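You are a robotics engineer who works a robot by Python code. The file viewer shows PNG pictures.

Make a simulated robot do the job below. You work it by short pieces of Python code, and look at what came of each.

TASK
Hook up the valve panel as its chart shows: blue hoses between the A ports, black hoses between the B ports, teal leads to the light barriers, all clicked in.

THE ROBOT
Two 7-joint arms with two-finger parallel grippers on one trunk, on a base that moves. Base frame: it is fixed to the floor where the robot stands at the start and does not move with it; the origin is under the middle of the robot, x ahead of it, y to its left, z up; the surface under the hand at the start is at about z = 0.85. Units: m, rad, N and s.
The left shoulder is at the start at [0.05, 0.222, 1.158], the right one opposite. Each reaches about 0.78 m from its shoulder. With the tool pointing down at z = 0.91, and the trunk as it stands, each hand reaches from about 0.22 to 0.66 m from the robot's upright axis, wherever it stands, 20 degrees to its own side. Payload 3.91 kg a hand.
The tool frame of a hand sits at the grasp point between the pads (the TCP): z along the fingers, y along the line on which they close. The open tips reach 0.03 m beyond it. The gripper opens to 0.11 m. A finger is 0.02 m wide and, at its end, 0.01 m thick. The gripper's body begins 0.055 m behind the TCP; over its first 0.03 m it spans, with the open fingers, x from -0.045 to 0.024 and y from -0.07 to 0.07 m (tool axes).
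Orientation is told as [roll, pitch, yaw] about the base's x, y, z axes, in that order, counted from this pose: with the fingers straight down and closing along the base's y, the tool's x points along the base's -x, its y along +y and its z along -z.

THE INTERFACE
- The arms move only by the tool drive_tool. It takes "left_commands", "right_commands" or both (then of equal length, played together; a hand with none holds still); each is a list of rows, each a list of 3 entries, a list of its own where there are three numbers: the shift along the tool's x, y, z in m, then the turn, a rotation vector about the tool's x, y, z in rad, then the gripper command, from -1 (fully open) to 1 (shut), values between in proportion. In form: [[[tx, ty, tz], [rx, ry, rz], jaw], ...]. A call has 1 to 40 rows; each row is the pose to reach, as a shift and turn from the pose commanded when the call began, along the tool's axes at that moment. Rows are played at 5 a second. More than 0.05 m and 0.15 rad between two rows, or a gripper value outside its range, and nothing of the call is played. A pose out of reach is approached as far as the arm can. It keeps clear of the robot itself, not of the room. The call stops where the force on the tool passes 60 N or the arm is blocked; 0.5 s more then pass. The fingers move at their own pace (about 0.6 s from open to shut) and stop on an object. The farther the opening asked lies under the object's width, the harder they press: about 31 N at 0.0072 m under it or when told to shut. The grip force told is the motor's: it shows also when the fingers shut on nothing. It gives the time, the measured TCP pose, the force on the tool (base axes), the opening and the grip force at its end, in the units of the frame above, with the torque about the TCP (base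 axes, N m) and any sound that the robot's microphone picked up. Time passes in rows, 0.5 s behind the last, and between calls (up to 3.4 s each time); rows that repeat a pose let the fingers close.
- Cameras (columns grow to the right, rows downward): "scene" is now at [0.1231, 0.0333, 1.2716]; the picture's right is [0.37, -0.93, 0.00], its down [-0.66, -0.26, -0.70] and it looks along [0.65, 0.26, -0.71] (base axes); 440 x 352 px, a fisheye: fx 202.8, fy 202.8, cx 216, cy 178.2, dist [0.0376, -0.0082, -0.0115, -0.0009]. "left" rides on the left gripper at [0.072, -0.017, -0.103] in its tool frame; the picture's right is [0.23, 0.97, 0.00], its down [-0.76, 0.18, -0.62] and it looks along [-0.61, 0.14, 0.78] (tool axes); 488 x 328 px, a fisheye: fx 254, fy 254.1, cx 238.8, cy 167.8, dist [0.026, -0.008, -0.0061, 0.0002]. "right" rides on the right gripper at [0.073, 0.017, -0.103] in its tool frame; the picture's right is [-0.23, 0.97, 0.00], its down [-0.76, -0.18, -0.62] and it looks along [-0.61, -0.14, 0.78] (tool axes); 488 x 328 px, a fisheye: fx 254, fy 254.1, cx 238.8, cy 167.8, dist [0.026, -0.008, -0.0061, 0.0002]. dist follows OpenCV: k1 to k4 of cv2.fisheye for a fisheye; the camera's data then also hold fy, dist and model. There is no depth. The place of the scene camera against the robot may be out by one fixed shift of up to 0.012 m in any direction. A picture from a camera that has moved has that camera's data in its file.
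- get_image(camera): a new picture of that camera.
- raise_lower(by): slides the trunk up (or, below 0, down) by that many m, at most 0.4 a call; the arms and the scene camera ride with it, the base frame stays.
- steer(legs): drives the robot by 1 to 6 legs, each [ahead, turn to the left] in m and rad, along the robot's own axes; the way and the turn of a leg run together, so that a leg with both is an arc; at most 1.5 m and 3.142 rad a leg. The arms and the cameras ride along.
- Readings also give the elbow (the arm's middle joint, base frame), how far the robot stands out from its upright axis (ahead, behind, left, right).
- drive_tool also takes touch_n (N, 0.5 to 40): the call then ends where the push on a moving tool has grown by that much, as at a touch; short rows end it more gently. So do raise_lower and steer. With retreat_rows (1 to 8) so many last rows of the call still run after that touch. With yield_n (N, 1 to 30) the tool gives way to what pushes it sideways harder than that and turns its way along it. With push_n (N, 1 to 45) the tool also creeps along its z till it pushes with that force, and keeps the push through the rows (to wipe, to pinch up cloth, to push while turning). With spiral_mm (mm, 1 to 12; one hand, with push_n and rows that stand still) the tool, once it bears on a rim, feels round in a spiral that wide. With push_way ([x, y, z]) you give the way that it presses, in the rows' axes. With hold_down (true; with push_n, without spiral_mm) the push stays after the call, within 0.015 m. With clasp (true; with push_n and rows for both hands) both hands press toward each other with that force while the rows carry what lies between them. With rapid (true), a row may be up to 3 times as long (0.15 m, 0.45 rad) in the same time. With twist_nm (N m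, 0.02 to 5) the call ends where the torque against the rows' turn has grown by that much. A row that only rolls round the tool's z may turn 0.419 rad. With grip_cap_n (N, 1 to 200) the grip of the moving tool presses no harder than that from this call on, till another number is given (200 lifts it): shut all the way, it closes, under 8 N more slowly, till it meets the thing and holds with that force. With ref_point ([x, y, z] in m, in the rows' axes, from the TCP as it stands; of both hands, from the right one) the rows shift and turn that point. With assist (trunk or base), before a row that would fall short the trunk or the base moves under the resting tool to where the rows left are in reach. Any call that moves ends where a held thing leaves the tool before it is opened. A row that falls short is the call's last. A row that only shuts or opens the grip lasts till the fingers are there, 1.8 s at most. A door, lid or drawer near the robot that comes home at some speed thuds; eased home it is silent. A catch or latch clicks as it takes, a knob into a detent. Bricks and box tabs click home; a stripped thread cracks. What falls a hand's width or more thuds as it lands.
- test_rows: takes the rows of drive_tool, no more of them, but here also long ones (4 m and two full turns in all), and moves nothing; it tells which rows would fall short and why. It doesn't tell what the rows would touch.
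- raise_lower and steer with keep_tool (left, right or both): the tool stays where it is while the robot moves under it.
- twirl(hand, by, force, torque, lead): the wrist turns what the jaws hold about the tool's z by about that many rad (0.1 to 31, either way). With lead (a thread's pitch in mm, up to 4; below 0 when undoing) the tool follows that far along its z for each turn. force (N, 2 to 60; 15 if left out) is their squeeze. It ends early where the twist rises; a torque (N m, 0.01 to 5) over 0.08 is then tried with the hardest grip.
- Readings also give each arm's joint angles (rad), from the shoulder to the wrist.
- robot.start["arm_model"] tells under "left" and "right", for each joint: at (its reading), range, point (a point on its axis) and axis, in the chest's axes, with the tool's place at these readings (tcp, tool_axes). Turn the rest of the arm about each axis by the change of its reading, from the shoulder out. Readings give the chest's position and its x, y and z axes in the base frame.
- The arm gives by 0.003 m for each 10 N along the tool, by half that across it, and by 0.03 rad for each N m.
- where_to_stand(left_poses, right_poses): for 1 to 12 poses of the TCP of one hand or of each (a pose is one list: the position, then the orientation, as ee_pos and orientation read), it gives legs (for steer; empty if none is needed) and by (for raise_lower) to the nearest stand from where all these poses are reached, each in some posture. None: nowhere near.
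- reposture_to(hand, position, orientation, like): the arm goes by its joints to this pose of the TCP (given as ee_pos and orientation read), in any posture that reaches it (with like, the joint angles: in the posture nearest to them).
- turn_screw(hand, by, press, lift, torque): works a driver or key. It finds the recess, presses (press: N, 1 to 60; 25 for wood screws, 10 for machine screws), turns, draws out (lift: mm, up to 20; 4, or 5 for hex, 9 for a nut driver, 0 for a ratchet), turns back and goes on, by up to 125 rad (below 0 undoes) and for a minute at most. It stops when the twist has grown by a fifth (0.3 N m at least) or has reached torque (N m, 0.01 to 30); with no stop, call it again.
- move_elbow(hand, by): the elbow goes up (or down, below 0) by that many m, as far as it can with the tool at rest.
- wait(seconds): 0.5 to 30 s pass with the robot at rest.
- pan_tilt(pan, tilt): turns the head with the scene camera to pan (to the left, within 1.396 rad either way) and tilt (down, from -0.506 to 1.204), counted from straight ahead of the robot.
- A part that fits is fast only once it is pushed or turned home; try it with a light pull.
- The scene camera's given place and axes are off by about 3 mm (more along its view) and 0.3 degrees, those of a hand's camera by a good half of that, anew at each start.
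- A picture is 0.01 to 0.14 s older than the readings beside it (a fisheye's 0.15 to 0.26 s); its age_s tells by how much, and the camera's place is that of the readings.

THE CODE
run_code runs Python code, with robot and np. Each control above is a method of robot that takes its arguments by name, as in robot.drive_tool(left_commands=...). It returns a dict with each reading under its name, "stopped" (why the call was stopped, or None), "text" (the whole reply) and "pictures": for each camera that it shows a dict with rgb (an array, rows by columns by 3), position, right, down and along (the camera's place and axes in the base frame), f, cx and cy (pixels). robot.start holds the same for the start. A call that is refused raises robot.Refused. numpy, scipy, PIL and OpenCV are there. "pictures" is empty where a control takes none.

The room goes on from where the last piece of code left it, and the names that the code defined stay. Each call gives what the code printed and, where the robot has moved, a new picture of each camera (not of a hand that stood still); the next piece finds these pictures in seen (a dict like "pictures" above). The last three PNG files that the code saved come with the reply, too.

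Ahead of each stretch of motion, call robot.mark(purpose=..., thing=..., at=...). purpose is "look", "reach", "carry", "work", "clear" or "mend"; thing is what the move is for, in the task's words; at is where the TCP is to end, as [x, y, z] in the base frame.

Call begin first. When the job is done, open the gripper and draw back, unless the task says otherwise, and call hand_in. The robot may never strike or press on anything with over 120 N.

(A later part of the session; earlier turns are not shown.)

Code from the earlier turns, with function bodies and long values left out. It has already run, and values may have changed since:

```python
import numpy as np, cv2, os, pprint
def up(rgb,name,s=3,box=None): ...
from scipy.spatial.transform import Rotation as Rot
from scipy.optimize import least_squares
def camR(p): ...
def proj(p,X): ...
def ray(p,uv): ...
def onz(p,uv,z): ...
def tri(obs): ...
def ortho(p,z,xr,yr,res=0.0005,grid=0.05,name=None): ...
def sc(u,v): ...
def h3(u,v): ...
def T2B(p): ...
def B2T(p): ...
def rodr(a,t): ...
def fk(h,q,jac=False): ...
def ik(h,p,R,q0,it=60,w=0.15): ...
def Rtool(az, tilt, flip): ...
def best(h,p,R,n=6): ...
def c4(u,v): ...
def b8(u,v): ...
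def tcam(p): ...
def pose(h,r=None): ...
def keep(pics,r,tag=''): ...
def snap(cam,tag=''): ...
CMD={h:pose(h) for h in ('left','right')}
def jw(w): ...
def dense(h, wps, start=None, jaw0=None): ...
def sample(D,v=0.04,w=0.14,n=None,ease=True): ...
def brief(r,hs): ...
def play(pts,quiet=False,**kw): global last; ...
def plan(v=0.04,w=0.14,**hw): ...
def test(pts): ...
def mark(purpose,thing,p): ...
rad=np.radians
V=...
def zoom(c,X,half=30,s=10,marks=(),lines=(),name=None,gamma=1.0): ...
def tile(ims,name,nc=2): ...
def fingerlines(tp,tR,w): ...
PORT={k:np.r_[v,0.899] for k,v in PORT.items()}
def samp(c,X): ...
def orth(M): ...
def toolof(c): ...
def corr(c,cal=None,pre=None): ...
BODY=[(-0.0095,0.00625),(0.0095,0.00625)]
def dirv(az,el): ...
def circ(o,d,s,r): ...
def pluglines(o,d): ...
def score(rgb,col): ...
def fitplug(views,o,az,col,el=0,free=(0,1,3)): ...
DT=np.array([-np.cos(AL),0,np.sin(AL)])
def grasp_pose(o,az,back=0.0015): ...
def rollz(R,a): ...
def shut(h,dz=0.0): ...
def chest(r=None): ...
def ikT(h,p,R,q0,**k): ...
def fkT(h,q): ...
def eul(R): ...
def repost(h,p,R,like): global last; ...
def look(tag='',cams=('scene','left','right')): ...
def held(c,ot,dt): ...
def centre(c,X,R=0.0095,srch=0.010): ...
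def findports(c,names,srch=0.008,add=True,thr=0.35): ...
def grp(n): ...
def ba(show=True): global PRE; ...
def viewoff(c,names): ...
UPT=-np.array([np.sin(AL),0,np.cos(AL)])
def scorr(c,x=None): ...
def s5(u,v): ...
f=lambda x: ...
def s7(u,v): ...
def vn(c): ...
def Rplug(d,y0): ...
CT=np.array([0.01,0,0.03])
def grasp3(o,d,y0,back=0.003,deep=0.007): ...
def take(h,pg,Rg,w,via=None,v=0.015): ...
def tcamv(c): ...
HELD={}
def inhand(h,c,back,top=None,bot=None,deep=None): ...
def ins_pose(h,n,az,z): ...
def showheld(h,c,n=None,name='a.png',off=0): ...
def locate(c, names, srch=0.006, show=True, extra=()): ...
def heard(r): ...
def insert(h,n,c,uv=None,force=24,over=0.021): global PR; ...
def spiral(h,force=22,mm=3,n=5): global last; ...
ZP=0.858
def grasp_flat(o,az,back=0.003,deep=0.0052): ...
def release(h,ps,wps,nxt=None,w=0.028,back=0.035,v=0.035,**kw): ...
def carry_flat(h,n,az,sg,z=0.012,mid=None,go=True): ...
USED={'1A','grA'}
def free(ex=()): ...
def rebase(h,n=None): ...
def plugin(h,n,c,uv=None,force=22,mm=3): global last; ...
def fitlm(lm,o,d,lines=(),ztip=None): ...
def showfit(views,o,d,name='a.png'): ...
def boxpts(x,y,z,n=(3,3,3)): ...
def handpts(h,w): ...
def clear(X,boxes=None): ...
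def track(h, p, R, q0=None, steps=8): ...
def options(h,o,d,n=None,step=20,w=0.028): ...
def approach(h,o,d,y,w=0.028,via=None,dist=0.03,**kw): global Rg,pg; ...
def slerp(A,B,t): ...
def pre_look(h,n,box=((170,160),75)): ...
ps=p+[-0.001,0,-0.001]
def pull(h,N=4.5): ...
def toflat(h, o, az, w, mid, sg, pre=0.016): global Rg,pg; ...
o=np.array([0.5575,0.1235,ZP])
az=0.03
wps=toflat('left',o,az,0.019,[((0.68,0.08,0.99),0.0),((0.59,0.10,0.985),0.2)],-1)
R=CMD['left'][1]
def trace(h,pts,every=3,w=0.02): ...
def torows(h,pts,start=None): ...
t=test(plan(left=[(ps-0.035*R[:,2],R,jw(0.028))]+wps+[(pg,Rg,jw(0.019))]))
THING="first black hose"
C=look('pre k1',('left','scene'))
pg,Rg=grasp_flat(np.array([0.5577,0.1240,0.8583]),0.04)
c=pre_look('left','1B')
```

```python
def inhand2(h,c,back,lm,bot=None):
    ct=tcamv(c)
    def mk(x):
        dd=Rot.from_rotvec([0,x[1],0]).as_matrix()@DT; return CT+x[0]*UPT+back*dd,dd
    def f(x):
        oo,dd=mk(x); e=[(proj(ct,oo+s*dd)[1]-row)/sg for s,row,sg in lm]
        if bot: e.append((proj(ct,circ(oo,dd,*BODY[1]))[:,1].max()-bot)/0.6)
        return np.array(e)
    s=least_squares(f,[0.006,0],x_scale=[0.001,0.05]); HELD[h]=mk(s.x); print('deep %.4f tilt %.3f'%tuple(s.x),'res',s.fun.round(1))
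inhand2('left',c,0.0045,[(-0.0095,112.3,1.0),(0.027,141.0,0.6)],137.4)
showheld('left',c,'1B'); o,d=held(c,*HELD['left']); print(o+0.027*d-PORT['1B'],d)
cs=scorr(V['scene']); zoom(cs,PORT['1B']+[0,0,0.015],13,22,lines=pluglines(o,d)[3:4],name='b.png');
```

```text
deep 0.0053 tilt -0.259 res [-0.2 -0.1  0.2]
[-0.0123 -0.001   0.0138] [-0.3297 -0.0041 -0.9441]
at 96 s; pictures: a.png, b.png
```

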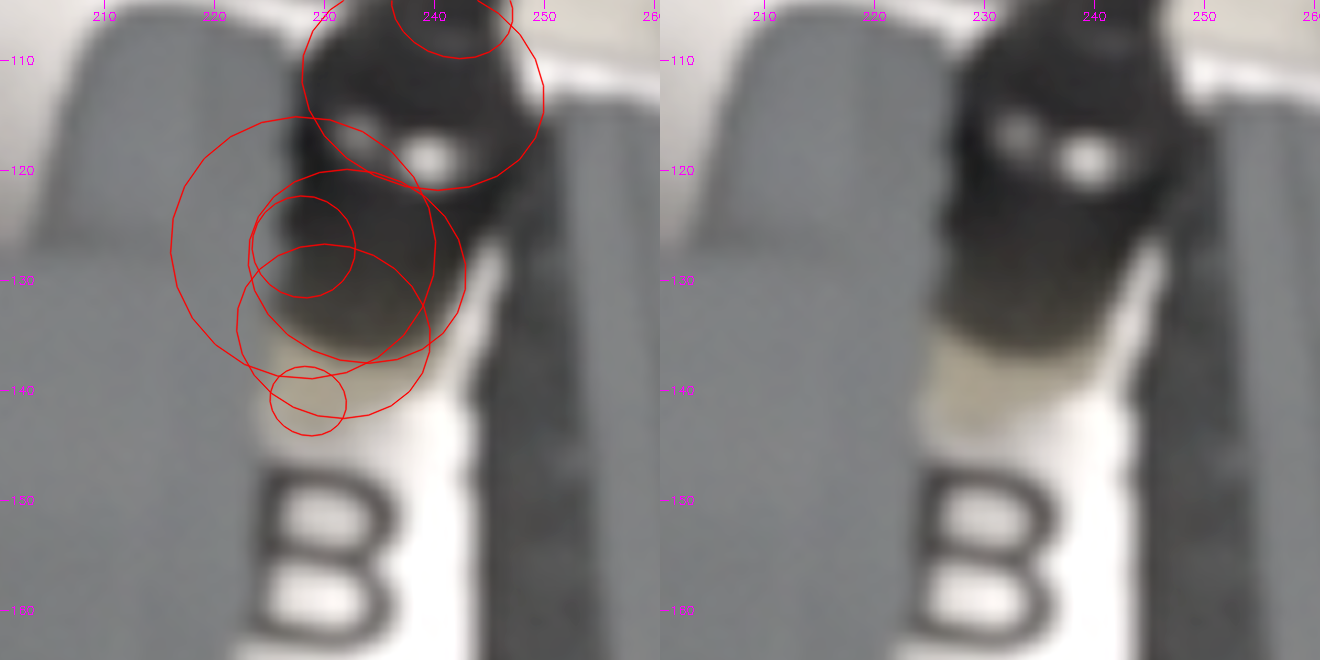

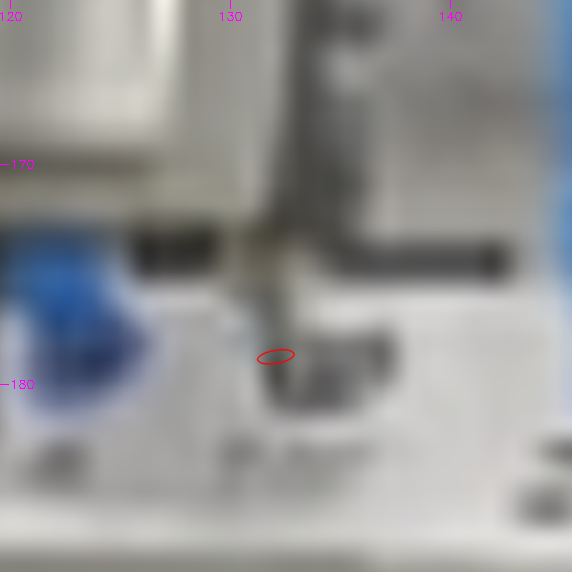

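```python
inhand2('left',c,0.006,[(-0.0095,112.3,1.0),(0.027,141.0,0.6)],137.4)
CMD['left']=(c['tp'],c['tR']); pi_,Ri=ins_pose('left','1B',0,0.007); print(clear(handpts('left',0.013)@Ri.T+pi_-[0,0,0.018]))
mark("carry",THING+" to 1B",pi_); r=play(plan(v=0.01,w=0.1,left=[(pi_,Ri,1)])); c=pre_look('left','1B')
o,d=held(c,*HELD['left']); print(o+0.027*d-PORT['1B'],d)
```

```text
deep 0.0045 tilt -0.264 res [-0.1 -0.   0.1]
0.005816178999135113
left p [0.6419 0.234  0.9428] dp [ 1.7 -0.7 -0.1] dR [ 0.007 -0.    -0.008] F [-1.1 -0.2 -0.5] w 0.0127 g 31.0 q [ 1.27  1.14 -1.65  2.12  0.17 -0.99 -1.64]
t 97.4 chest [ 0.1265 -0.017   1.1548] stopped None ["left joints allow a turn about the tool's z of: [1.92, -6.283]"]
located by ['2B', '3A', '3B', 'swA', 'swB', 'grB'] shift [ 0.3  0.1 -0.2 -4.   9.9  2.5] res [-0.2 -0.3  0.2 -0.2  0.5  0.1 -0.   0.  -0.1  0.2 -0.2  0.3]
[ 0.0008 -0.001   0.0062] [-0.0089  0.0027 -1.    ]
at 97 s; pictures: scene, left, a.png
```

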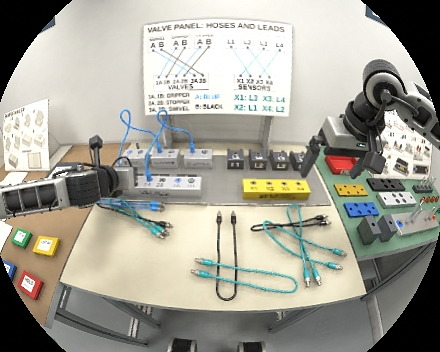

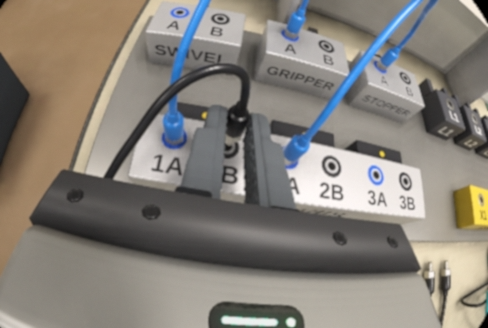

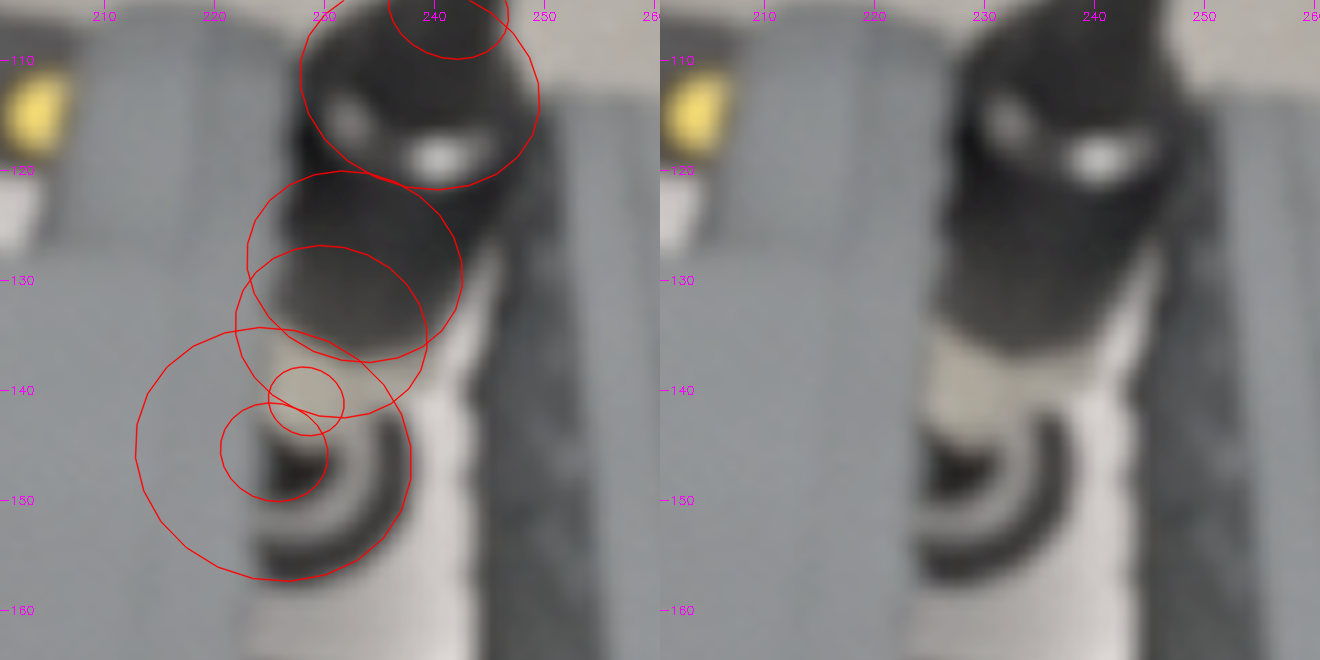

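```python
inhand2('left',c,0.006,[(-0.0095,112.3,1.0),(0.027,141.8,0.5)],137.4)
r,c2=plugin('left','1B',c)
if heard(r): Fz,ps=pull('left')
```

```text
deep 0.0044 tilt -0.285 res [-0.4 -0.2  0.4]
correction [-0.2  0.7 -6.2] turn [-0.003 -0.03  -0.   ]
left p [0.6392 0.2359 0.9177] dp [ -0.8   1.5 -19.6] dR [-0.001 -0.191 -0.009] F [-1.6  0.5  2.1] w 0.0125 g 31.4 q [ 1.06  1.12 -1.64  2.07 -0.32 -0.98 -1.36]
t 103.0 chest [ 0.126  -0.0171  1.1545] stopped stopped in row 5 (left hand): it sank and bears again, or is held from two sides; the commanded pose is now the measured one ["left joints allow a turn about the tool's z of: [2.094, -6.283]", 'the left tool went since the first touch: [-0.0013, -0.0008, -0.013]', 'heard: snap', 'stopped in row 5 (left hand): it sank and bears again, or is held from two sides; the commanded pose is now the measured one']
tip rel. port [  6.4  -0.4 -11.7]
pull [-1.9 -0.4 -4. ] []
at 104 s; pictures: scene, left
```

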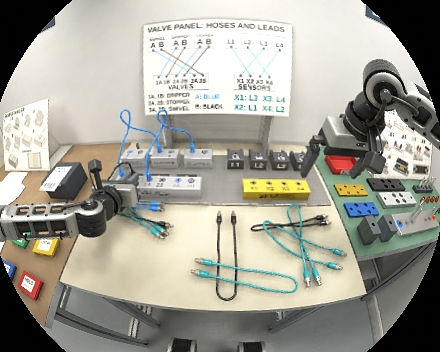

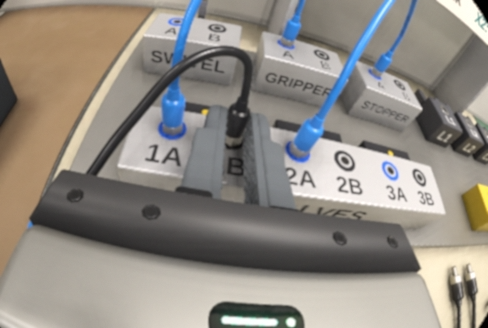

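```python
USED.add('1B')
r=release('left',ps,[(np.array([0.56,0.215,0.965]),Rtool(0,rad(55),1),jw(0.04)),(np.array([0.53,0.18,1.0]),Rtool(0,rad(45),1),jw(0.07))],("first black hose, second plug",[0.53,0.18,1.0]),w=0.021)
C=look('after 1B',('left','scene')); c=locate(C['left'],free()); cs=scorr(C['scene'])
up(c['rgb'],'a.png',3); zoom(cs,(135,195),60,7,name='b.png');
```

```text
released, F [-0.2 -0.  -0.2] []
left p [0.5308 0.18   0.9978] dp [ 0.8 -0.  -2.2] dR [0.005 0.001 0.001] F [-0.4  0.   0.3] w 0.0703 g 0.1 q [ 1.38  1.11 -1.47  2.51  0.69 -1.48 -1.71]
t 107.1 chest [ 0.1265 -0.017   1.1548] stopped None ["left joints allow a turn about the tool's z of: [1.396, -6.109]"]
located by ['2B', '3A', '3B', 'X1', 'X2', 'X3', 'X4', 'L1'] shift [ 0.7 -0.9  0.1  0.7 -0.9  0.1] res [-0.  -0.1  0.   0.   0.2  0.1 -0.1 -0.1 -0.  -0.1 -0.2 -0.1 -0.1  0.1  0.2  0.1]
at 107 s; pictures: scene, left, a.png, b.png
```

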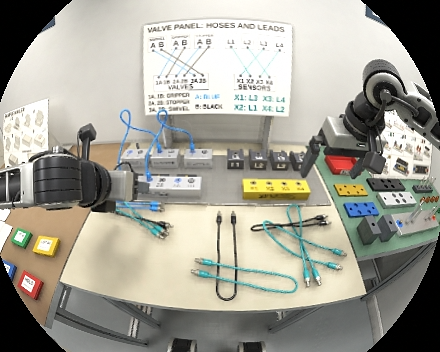

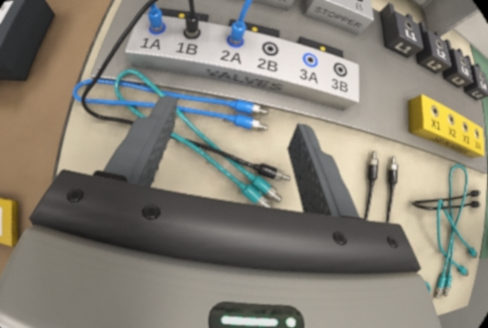

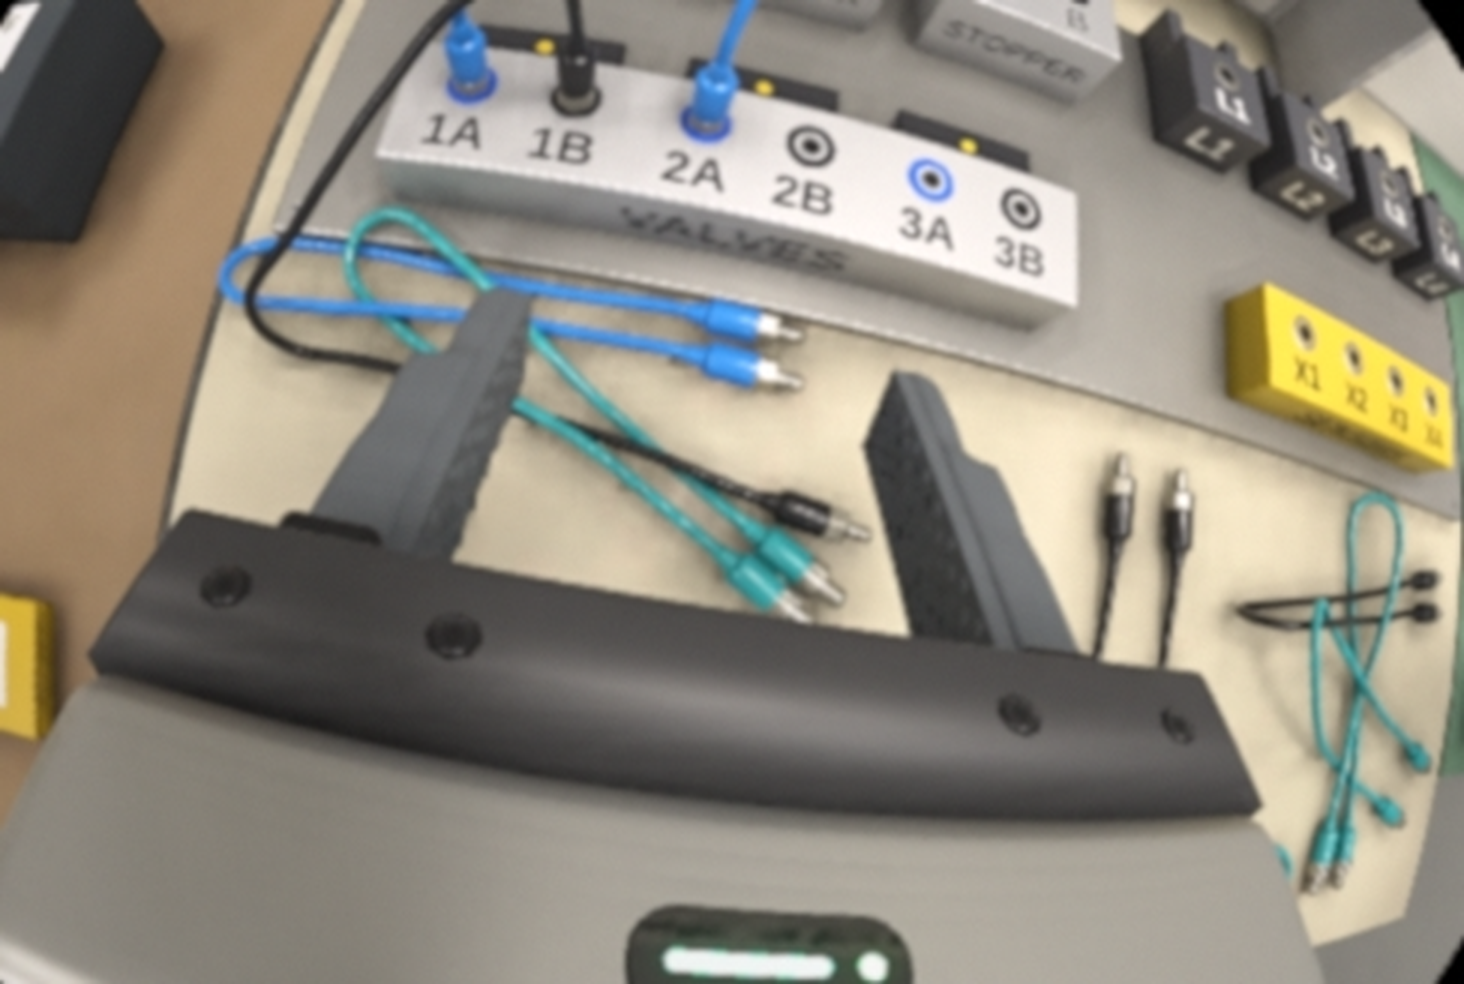

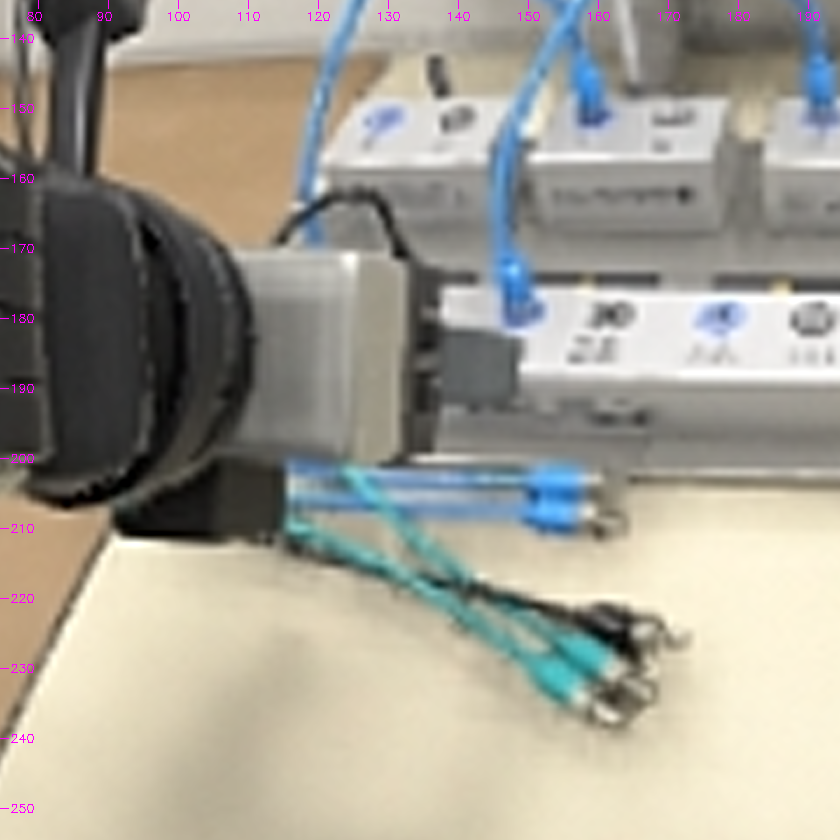

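```python
ortho(c,0.858,(0.50,0.625),(0.09,0.25),0.00014,0.02,name='a.png')
o,az,_,e=fitplug([c],np.array([0.55,0.137,ZP]),-1.75,'black'); print(o,az,e)
for o0,a0,col in [((0.535,0.142),-2.1,'teal'),((0.523,0.153),-2.15,'teal'),((0.603,0.175),-1.57,'blue'),((0.588,0.173),-1.57,'blue')]: print(col,fitplug([c],np.r_[o0,ZP],a0,col))
for uv in [(162,110),(163,124),(185,131),(148,155),(125,110),(128,126),(150,132),(119,160)]:
    dd=ray(cs,np.array(uv,float)); print(uv,[(cs['position']+dd*(u-cs['position'][0])/dd[0]).round(3) for u in (0.68,0.73,0.78)])
```

```text
[0.5423 0.1281 0.858 ] -1.6989484111536375 0.2419685598399626
teal (array([0.5269, 0.1326, 0.858 ]), np.float64(-2.1086020327341193), np.float64(0.0), np.float64(0.2531923736413133))
teal (array([0.5174, 0.1395, 0.858 ]), np.float64(-2.009817054597376), np.float64(0.0), np.float64(0.2487767143557587))
blue (array([0.6064, 0.1638, 0.858 ]), np.float64(-1.7565470666808138), np.float64(0.0), np.float64(0.3573779000808014))
blue (array([0.5929, 0.1621, 0.858 ]), np.float64(-1.5999878268741883), np.float64(0.0), np.float64(0.16594440239759606))
(162, 110) [array([0.68 , 0.119, 1.097]), array([0.73 , 0.135, 1.077]), array([0.78 , 0.152, 1.057])]
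(163, 124) [array([0.68 , 0.122, 1.061]), array([0.73 , 0.138, 1.037]), array([0.78 , 0.155, 1.012])]
(185, 131) [array([0.68 , 0.07 , 1.042]), array([0.73 , 0.081, 1.015]), array([0.78 , 0.091, 0.988])]
(148, 155) [array([0.68 , 0.178, 0.972]), array([0.73 , 0.201, 0.937]), array([0.78 , 0.224, 0.901])]
(125, 110) [array([0.68 , 0.211, 1.103]), array([0.73 , 0.239, 1.084]), array([0.78 , 0.266, 1.064])]
(128, 126) [array([0.68 , 0.214, 1.06 ]), array([0.73 , 0.241, 1.035]), array([0.78 , 0.269, 1.011])]
(150, 132) [array([0.68 , 0.158, 1.041]), array([0.73 , 0.179, 1.014]), array([0.78 , 0.2  , 0.987])]
(119, 160) [array([0.68 , 0.271, 0.955]), array([0.73 , 0.306, 0.918]), array([0.78 , 0.34 , 0.881])]
at 107 s; pictures: a.png
```

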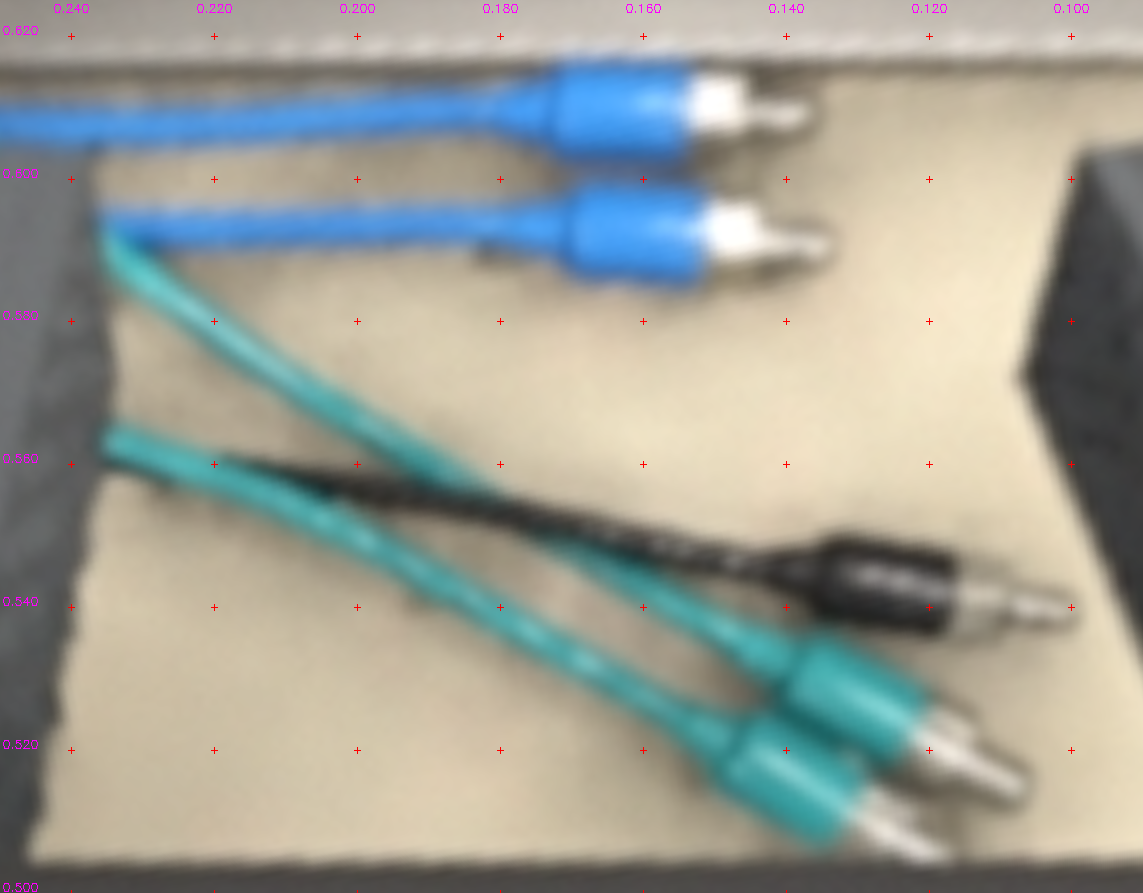

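```python
o=np.array([0.5432,0.1262,ZP]); az=-1.71; d=dirv(az,0); CMD['left']=(c['tp'],CMD['left'][1]); ctop=c
pg,Rg=grasp_flat(o,az,back=0.002); pf=pg+0.028*d; print(track('left',pg,Rg))
R=CMD['left'][1]; rv=Rot.from_matrix(R.T@Rg).as_rotvec(); print(rv,np.linalg.norm(rv))
wps=[(pf+[0,0.02,0.085],slerp(R,Rg,0.55),jw(0.03)),(pf+[0,0,0.045],slerp(R,Rg,0.95),jw(0.016)),(pf+[0,0,0.016],Rg,jw(0.014))]
pts=plan(v=0.035,left=wps); trace('left',pts['left'],4); print(min(clear(handpts('left',0.03)@R_.T+p_) for p_,R_,_ in pts['left']))
t=test(plan(left=wps+[(pf,Rg,0.7),(pg,Rg,0.7)])); assert 'every row' in t['text']
mark("reach","first black hose, second plug",pg); r=play(pts)
C=look('pre k1b',('left','scene')); c=locate(C['left'],free()); print(c['tp']-CMD['left'][0])
zoom(c,o,45,9,lines=pluglines(o,dirv(az,0))+fingerlines(c['tp']-[0,0,0.016],c['tR'],0.014),gamma=0.7,name='a.png');
```

```text
(array([ 0.9855,  0.9988, -1.2542,  1.7069,  1.9885, -1.0841, -1.2602]), np.float64(2.901785625106276e-16), np.float64(0.8064197996043256))
[ 0.     -1.2718 -1.5642] 2.015978974098086
1 [0.532 0.177 0.998] [ 1.38  1.09 -1.44  2.48  0.76 -1.49 -1.67] 0.000 elbow [0.34 0.46 1.13]
5 [0.539 0.153 0.984] [ 1.37  0.98 -1.34  2.27  1.15 -1.48 -1.42] 0.000 elbow [0.36 0.44 1.12]
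9 [0.542 0.134 0.965] [ 1.3   0.95 -1.28  2.06  1.46 -1.39 -1.25] 0.000 elbow [0.37 0.43 1.11]
13 [0.542 0.118 0.947] [ 1.17  0.95 -1.23  1.9   1.74 -1.25 -1.12] 0.000 elbow [0.36 0.43 1.09]
17 [0.542 0.114 0.897] [ 0.98  0.96 -1.21  1.77  1.92 -1.09 -1.14] 0.000 elbow [0.34 0.43 1.06]
0.016799999999999926
18 rows: every row is in reach
left p [0.5421 0.1132 0.8961] dp [ 0.5 -1.2 -1. ] dR [ 0.003  0.002 -0.002] F [-0.3 -0.  -0.1] w 0.0142 g 0.1 q [ 1.    0.95 -1.22  1.76  1.93 -1.09 -1.13]
t 111.1 chest [ 0.1272 -0.017   1.1524] stopped None ["left joints allow a turn about the tool's z of: [1.92, -4.712]"]
no ports seen
[ 0.0021 -0.0002 -0.001 ]
at 111 s; pictures: scene, left, a.png
```

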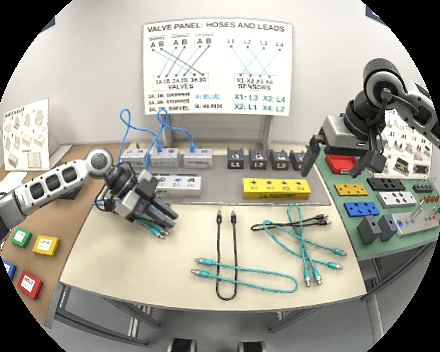

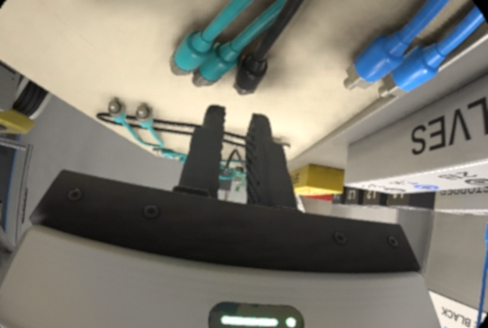

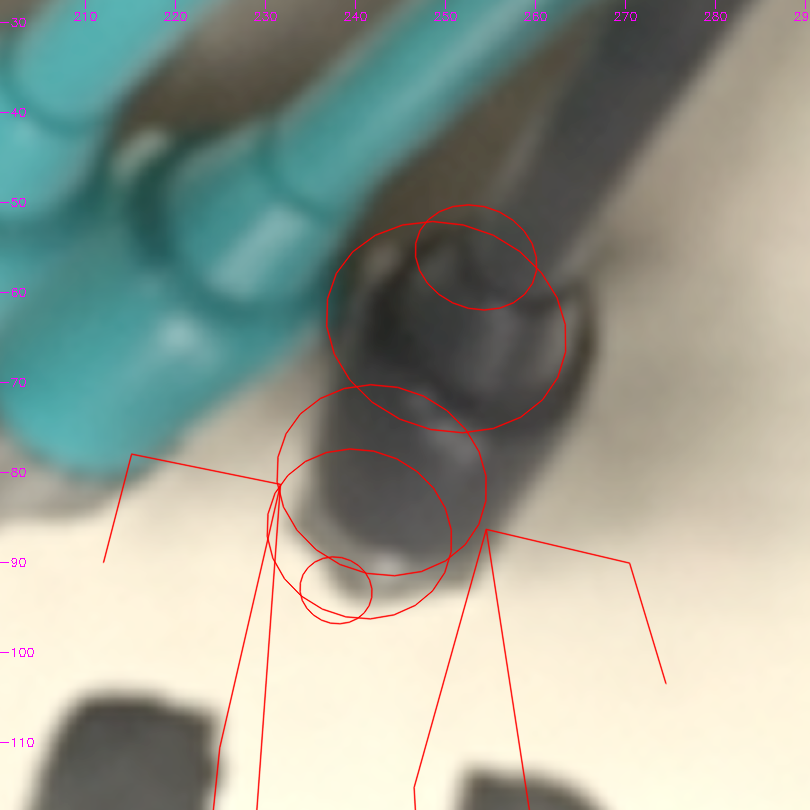

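```python
up_=np.array([0,0,0.0006])
rows=[(pf+[0,0,0.008],Rg,jw(0.014)),(pf+up_,Rg,jw(0.014)),(pf+up_,Rg,jw(0.014)),(pf+up_,Rg,jw(0.026)),(pf+up_,Rg,jw(0.038)),(pf+up_-0.002*d,Rg,jw(0.046)),(pf+up_-0.006*d,Rg,jw(0.046)),(pf+up_-0.013*d,Rg,jw(0.038)),(pf+up_-0.021*d,Rg,jw(0.028)),(pg+up_,Rg,jw(0.021))]
r=play({'left':rows})
c=corr(snap('left')); zoom(c,(238,112),45,9,gamma=0.7,name='a.png');
```

```text
left p [0.5451 0.1411 0.8808] dp [-0.4 -1.  -0.9] dR [0.001 0.001 0.004] F [ 0.1 -0.2  0.7] w 0.0213 g 0.0 q [ 0.95  0.99 -1.2   1.71  1.96 -1.11 -1.24]
t 113.6 chest [ 0.1271 -0.017   1.1524] stopped None ["left joints allow a turn about the tool's z of: [1.745, -4.363]"]
at 114 s; pictures: scene, left, a.png
```

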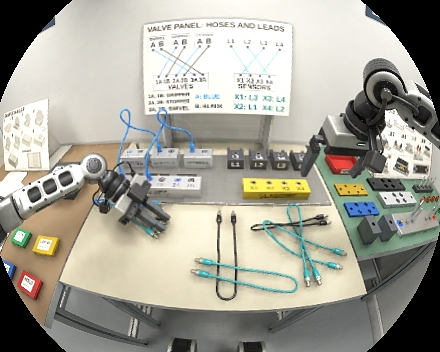

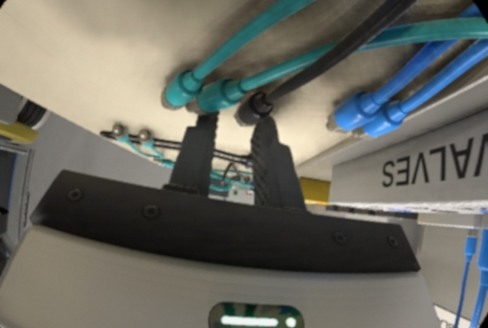

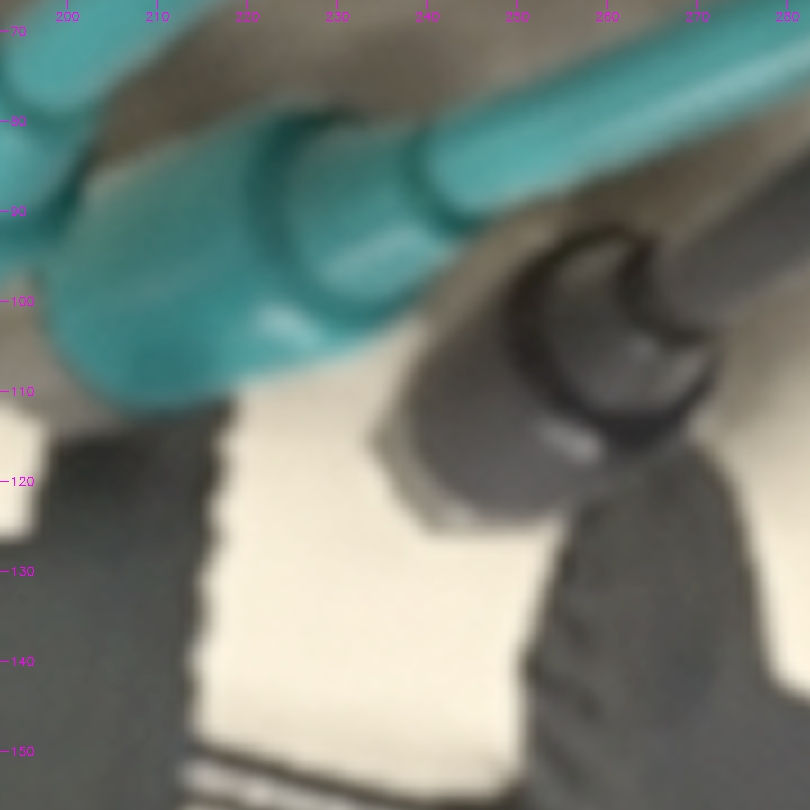

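```python
def setpose(c,p,R=None):
    q=dict(c); R=c['tR'] if R is None else R; Rr=R@c['tR'].T; q['tp']=np.array(p); q['tR']=R; q['position']=q['tp']+Rr@(c['position']-c['tp']); q['right'],q['down'],q['along']=camR(c)@Rr.T; return q
print(c['tp']-CMD['left'][0]); cc=setpose(c,CMD['left'][0]-[0,0,0.0003])
def flatfit(c,rear,front,z=ZP):
    f=lambda x:np.r_[proj(c,np.r_[x[:2],z]-0.0095*dirv(x[2],0))-rear,proj(c,np.r_[x[:2],z]+0.0095*dirv(x[2],0))-front]
    a_,b_=onz(c,np.array(rear,float),z),onz(c,np.array(front,float),z)
    s=least_squares(f,np.r_[(a_+b_)[:2]/2,np.arctan2(*(b_-a_)[[1,0]])],x_scale=[.001,.001,.05]); print(s.x,s.fun.round(1)); return np.r_[s.x[:2],z],s.x[2]
ok,ak=flatfit(cc,(260.3,104.2),(249,114.3)); ot_,at_=flatfit(cc,(231.5,91.5),(210,100))
cs=scorr(snap('scene')); L=pluglines(ok,dirv(ak,0))+pluglines(ot_,dirv(at_,0))
tile([zoom(cc,(238,105),45,7,gamma=0.7,lines=L),zoom(cs,(150,222),21,15,lines=L)],'a.png')
for nm,oo,aa in (('black',ok,ak),('teal',ot_,at_)):
    Cw=pg+Rg@CT; nn=np.cross([0,0,1],d)*-1; print(nm,'s',(oo-Cw)@d,'l',(oo-Cw)@nn,'rel az',aa-az)
```

```text
[ 0.0016 -0.0017 -0.001 ]
[ 0.5519  0.1432 -1.8035] [ 0.1 -0.3 -0.1  0.4]
[ 0.5344  0.1541 -2.2001] [ 0.1 -0.2 -0.1  0.3]
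black s -0.016076985124391797 l -0.006213047737007165 rel az -0.09347304336007389
teal s -0.024404436642068098 l 0.012541373560256999 rel az -0.4900887284993125
at 114 s; pictures: a.png
```

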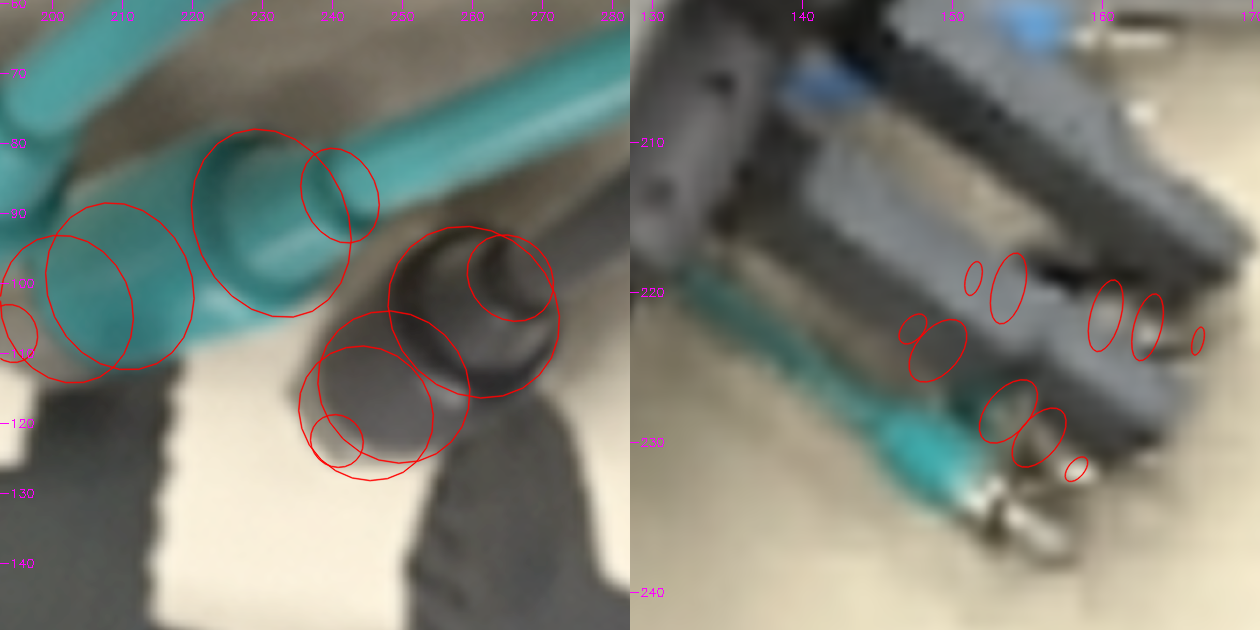

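```python
mark("mend","first black hose, second plug",pg)
dk=dirv(ak,0); p1,R1=grasp_flat(ok,ak,back=-0.014); p1=p1+up_
o2=np.array([0.566,0.120,ZP]); a2=-1.62; p2,R2=grasp_flat(o2,a2,back=-0.014); p2=p2+up_
r=play({'left':[(p1,R1,jw(0.017)),(p1,R1,1),(p1,R1,1),(p1,R1,1)]}); assert 0.009<r['left_width']<0.015
pts=sample(dense('left',[(0.5*(p1+p2)+[0.003,0,0.004],slerp(R1,R2,0.5),1),(p2,R2,1)]),0.008,0.06)+[(p2,R2,1),(p2,R2,jw(0.018)),(p2,R2,jw(0.018))]
r=play({'left':pts})
c=corr(snap('left')); cc=setpose(c,CMD['left'][0]-[0,0,0.0003]); cs=scorr(snap('scene')); L=pluglines(o2,dirv(a2,0))
tile([zoom(cc,(238,105),45,7,gamma=0.7,lines=L),zoom(cs,(155,218),21,15,lines=L)],'a.png')
```

```text
left p [0.5517 0.1425 0.8803] dp [-0.2 -0.8 -1.4] dR [ 0.     0.004 -0.   ] F [-0.1 -0.6 -0.5] w 0.0124 g 31.3 q [ 0.97  0.94 -1.19  1.62  1.99 -1.21 -1.34]
t 114.5 chest [ 0.1272 -0.017   1.1524] stopped None ["left joints allow a turn about the tool's z of: [1.745, -4.538]"]
left p [0.5657 0.1185 0.8811] dp [-0.3 -1.6 -0.6] dR [0.001 0.006 0.   ] F [ 0.1 -0.4 -0.5] w 0.0183 g 0.1 q [ 0.98  0.93 -1.22  1.68  1.91 -1.04 -1.12]
t 116.6 chest [ 0.1262 -0.0172  1.1559] stopped None ["left joints allow a turn about the tool's z of: [1.92, -4.712]"]
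at 117 s; pictures: scene, left, a.png
```

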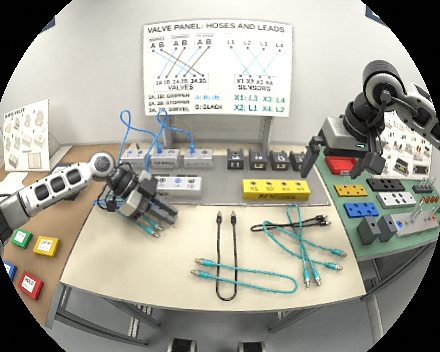

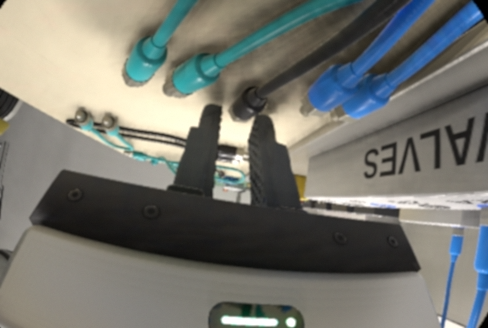

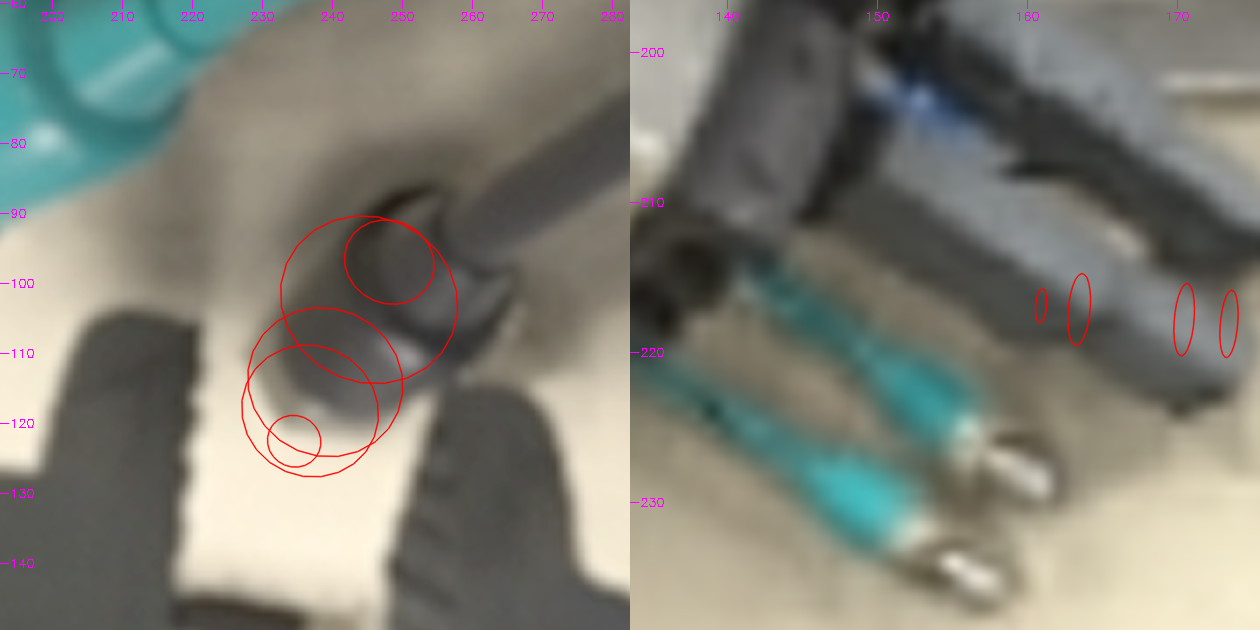

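```python
ok,ak=flatfit(cc,(253.7,98.0),(243.3,110)); ot_,at_=flatfit(cc,(207.5,68.5),(184,80.5)); ob,ab=flatfit(cc,(344,78),(324,96))
L=pluglines(ok,dirv(ak,0))+pluglines(ot_,dirv(at_,0))+pluglines(ob,dirv(ab,0))
tile([zoom(cc,(262,95),100,4,gamma=0.7,lines=L),zoom(cs,(155,218),21,15,lines=L)],'a.png')
dk=dirv(ak,0); nn=-np.cross([0,0,1],dk)
for nm,oo,aa in (('teal',ot_,at_),('blue',ob,ab)): print(nm,'s',(oo-ok)@dk,'l',(oo-ok)@nn,'rel az',aa-ak)
print('corner s',(CMD['left'][0]+CMD['left'][1]@CT-ok)@dk)
```

```text
[ 0.5682  0.1273 -1.6997] [ 0.  -0.1 -0.   0.2]
[ 0.5426  0.1488 -2.1795] [ 0.2 -0.3 -0.2  0.5]
[ 0.5959  0.1639 -1.5385] [ 0.2 -0.7 -0.3  1. ]
teal s -0.018079256593344948 l 0.028178906478397596 rel az -0.479764082282941
blue s -0.039872520368074905 l -0.02273513428556079 rel az 0.16117306792811625
corner s 0.021439116639813547
at 117 s; pictures: a.png
```

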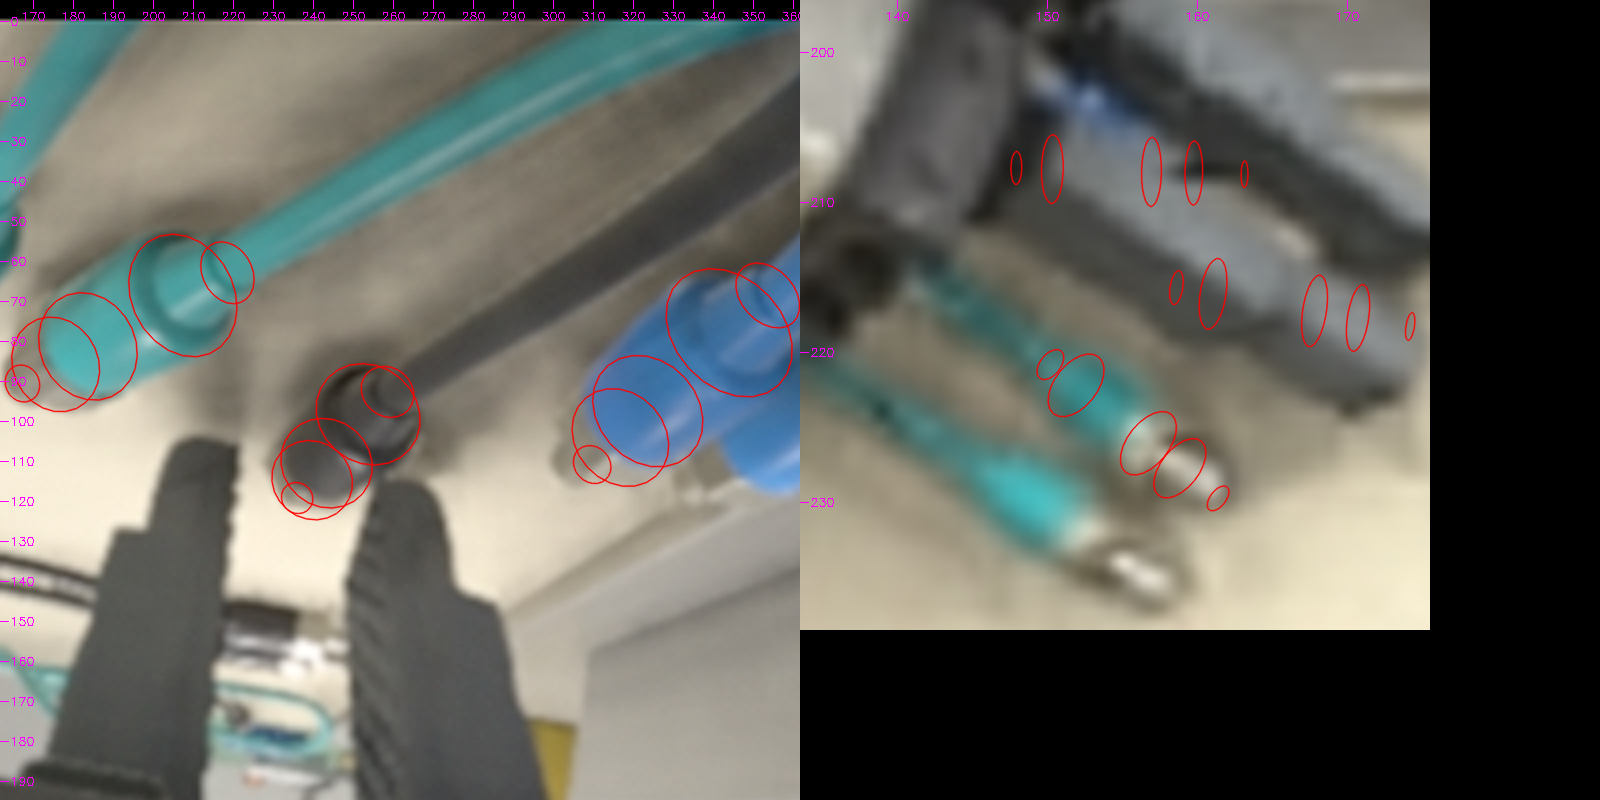

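```python
ok=np.array([0.5676,0.1250,ZP]); ak=-1.70; dk=dirv(ak,0)
pg,Rg=grasp_flat(ok,ak,back=0.002); pg=pg+up_
mark("reach","first black hose, second plug",pg)
r=play({'left':[(pg+0.017*dk+[0,0,0.002],Rg,jw(0.021)),(pg+0.011*dk+[0,0,0.003],Rg,jw(0.021)),(pg+0.005*dk+[0,0,0.002],Rg,jw(0.021)),(pg,Rg,jw(0.021))]})
c=corr(snap('left')); cc=setpose(c,CMD['left'][0]-[0,0,0.0003]); zoom(cc,(238,112),35,10,gamma=0.7,lines=pluglines(ok,dk),name='a.png');
```

```text
left p [0.5679 0.141  0.8802] dp [-1.7 -0.  -1.5] dR [0.003 0.006 0.003] F [ 0.3 -0.5  0.2] w 0.0212 g 0.0 q [ 0.97  0.92 -1.2   1.6   1.96 -1.14 -1.26]
t 117.7 chest [ 0.1262 -0.0172  1.1559] stopped None ["left joints allow a turn about the tool's z of: [1.745, -4.712]"]
at 118 s; pictures: scene, left, a.png
```

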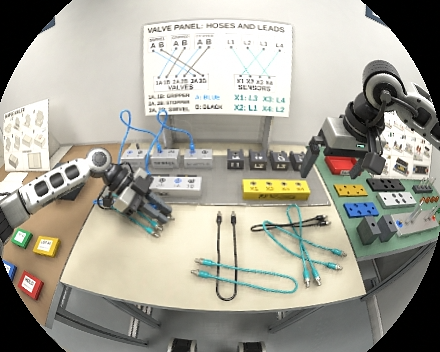

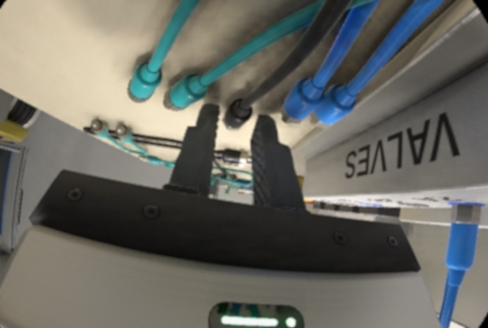

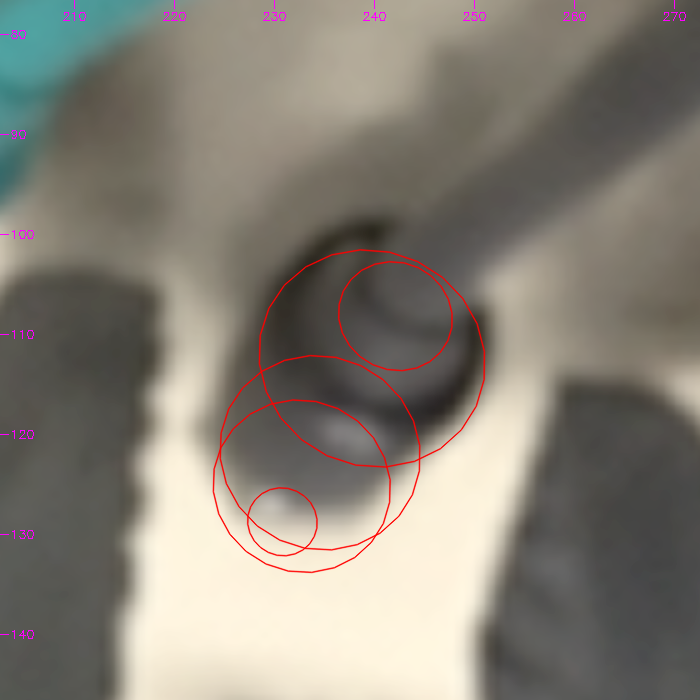

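```python
ob1,ob2=np.array([0.5927,0.1613,ZP]),np.array([0.6095,0.1630,ZP])
L=pluglines(ob1,dirv(-1.62,0))+pluglines(ob2,dirv(-1.6,0))
cr=corr(snap('right')); cs=scorr(snap('scene')); Lk=pluglines(ok,dk)
tile([zoom(cc,(318,100),36,8,gamma=0.8,lines=L),zoom(cr,ok,18,16,lines=Lk+fingerlines(*CMD['left'],0.021)),zoom(cs,ok,18,16,lines=Lk+L+fingerlines(*CMD['left'],0.021))],'a.png',3)
```

```text
at 118 s; pictures: a.png
```

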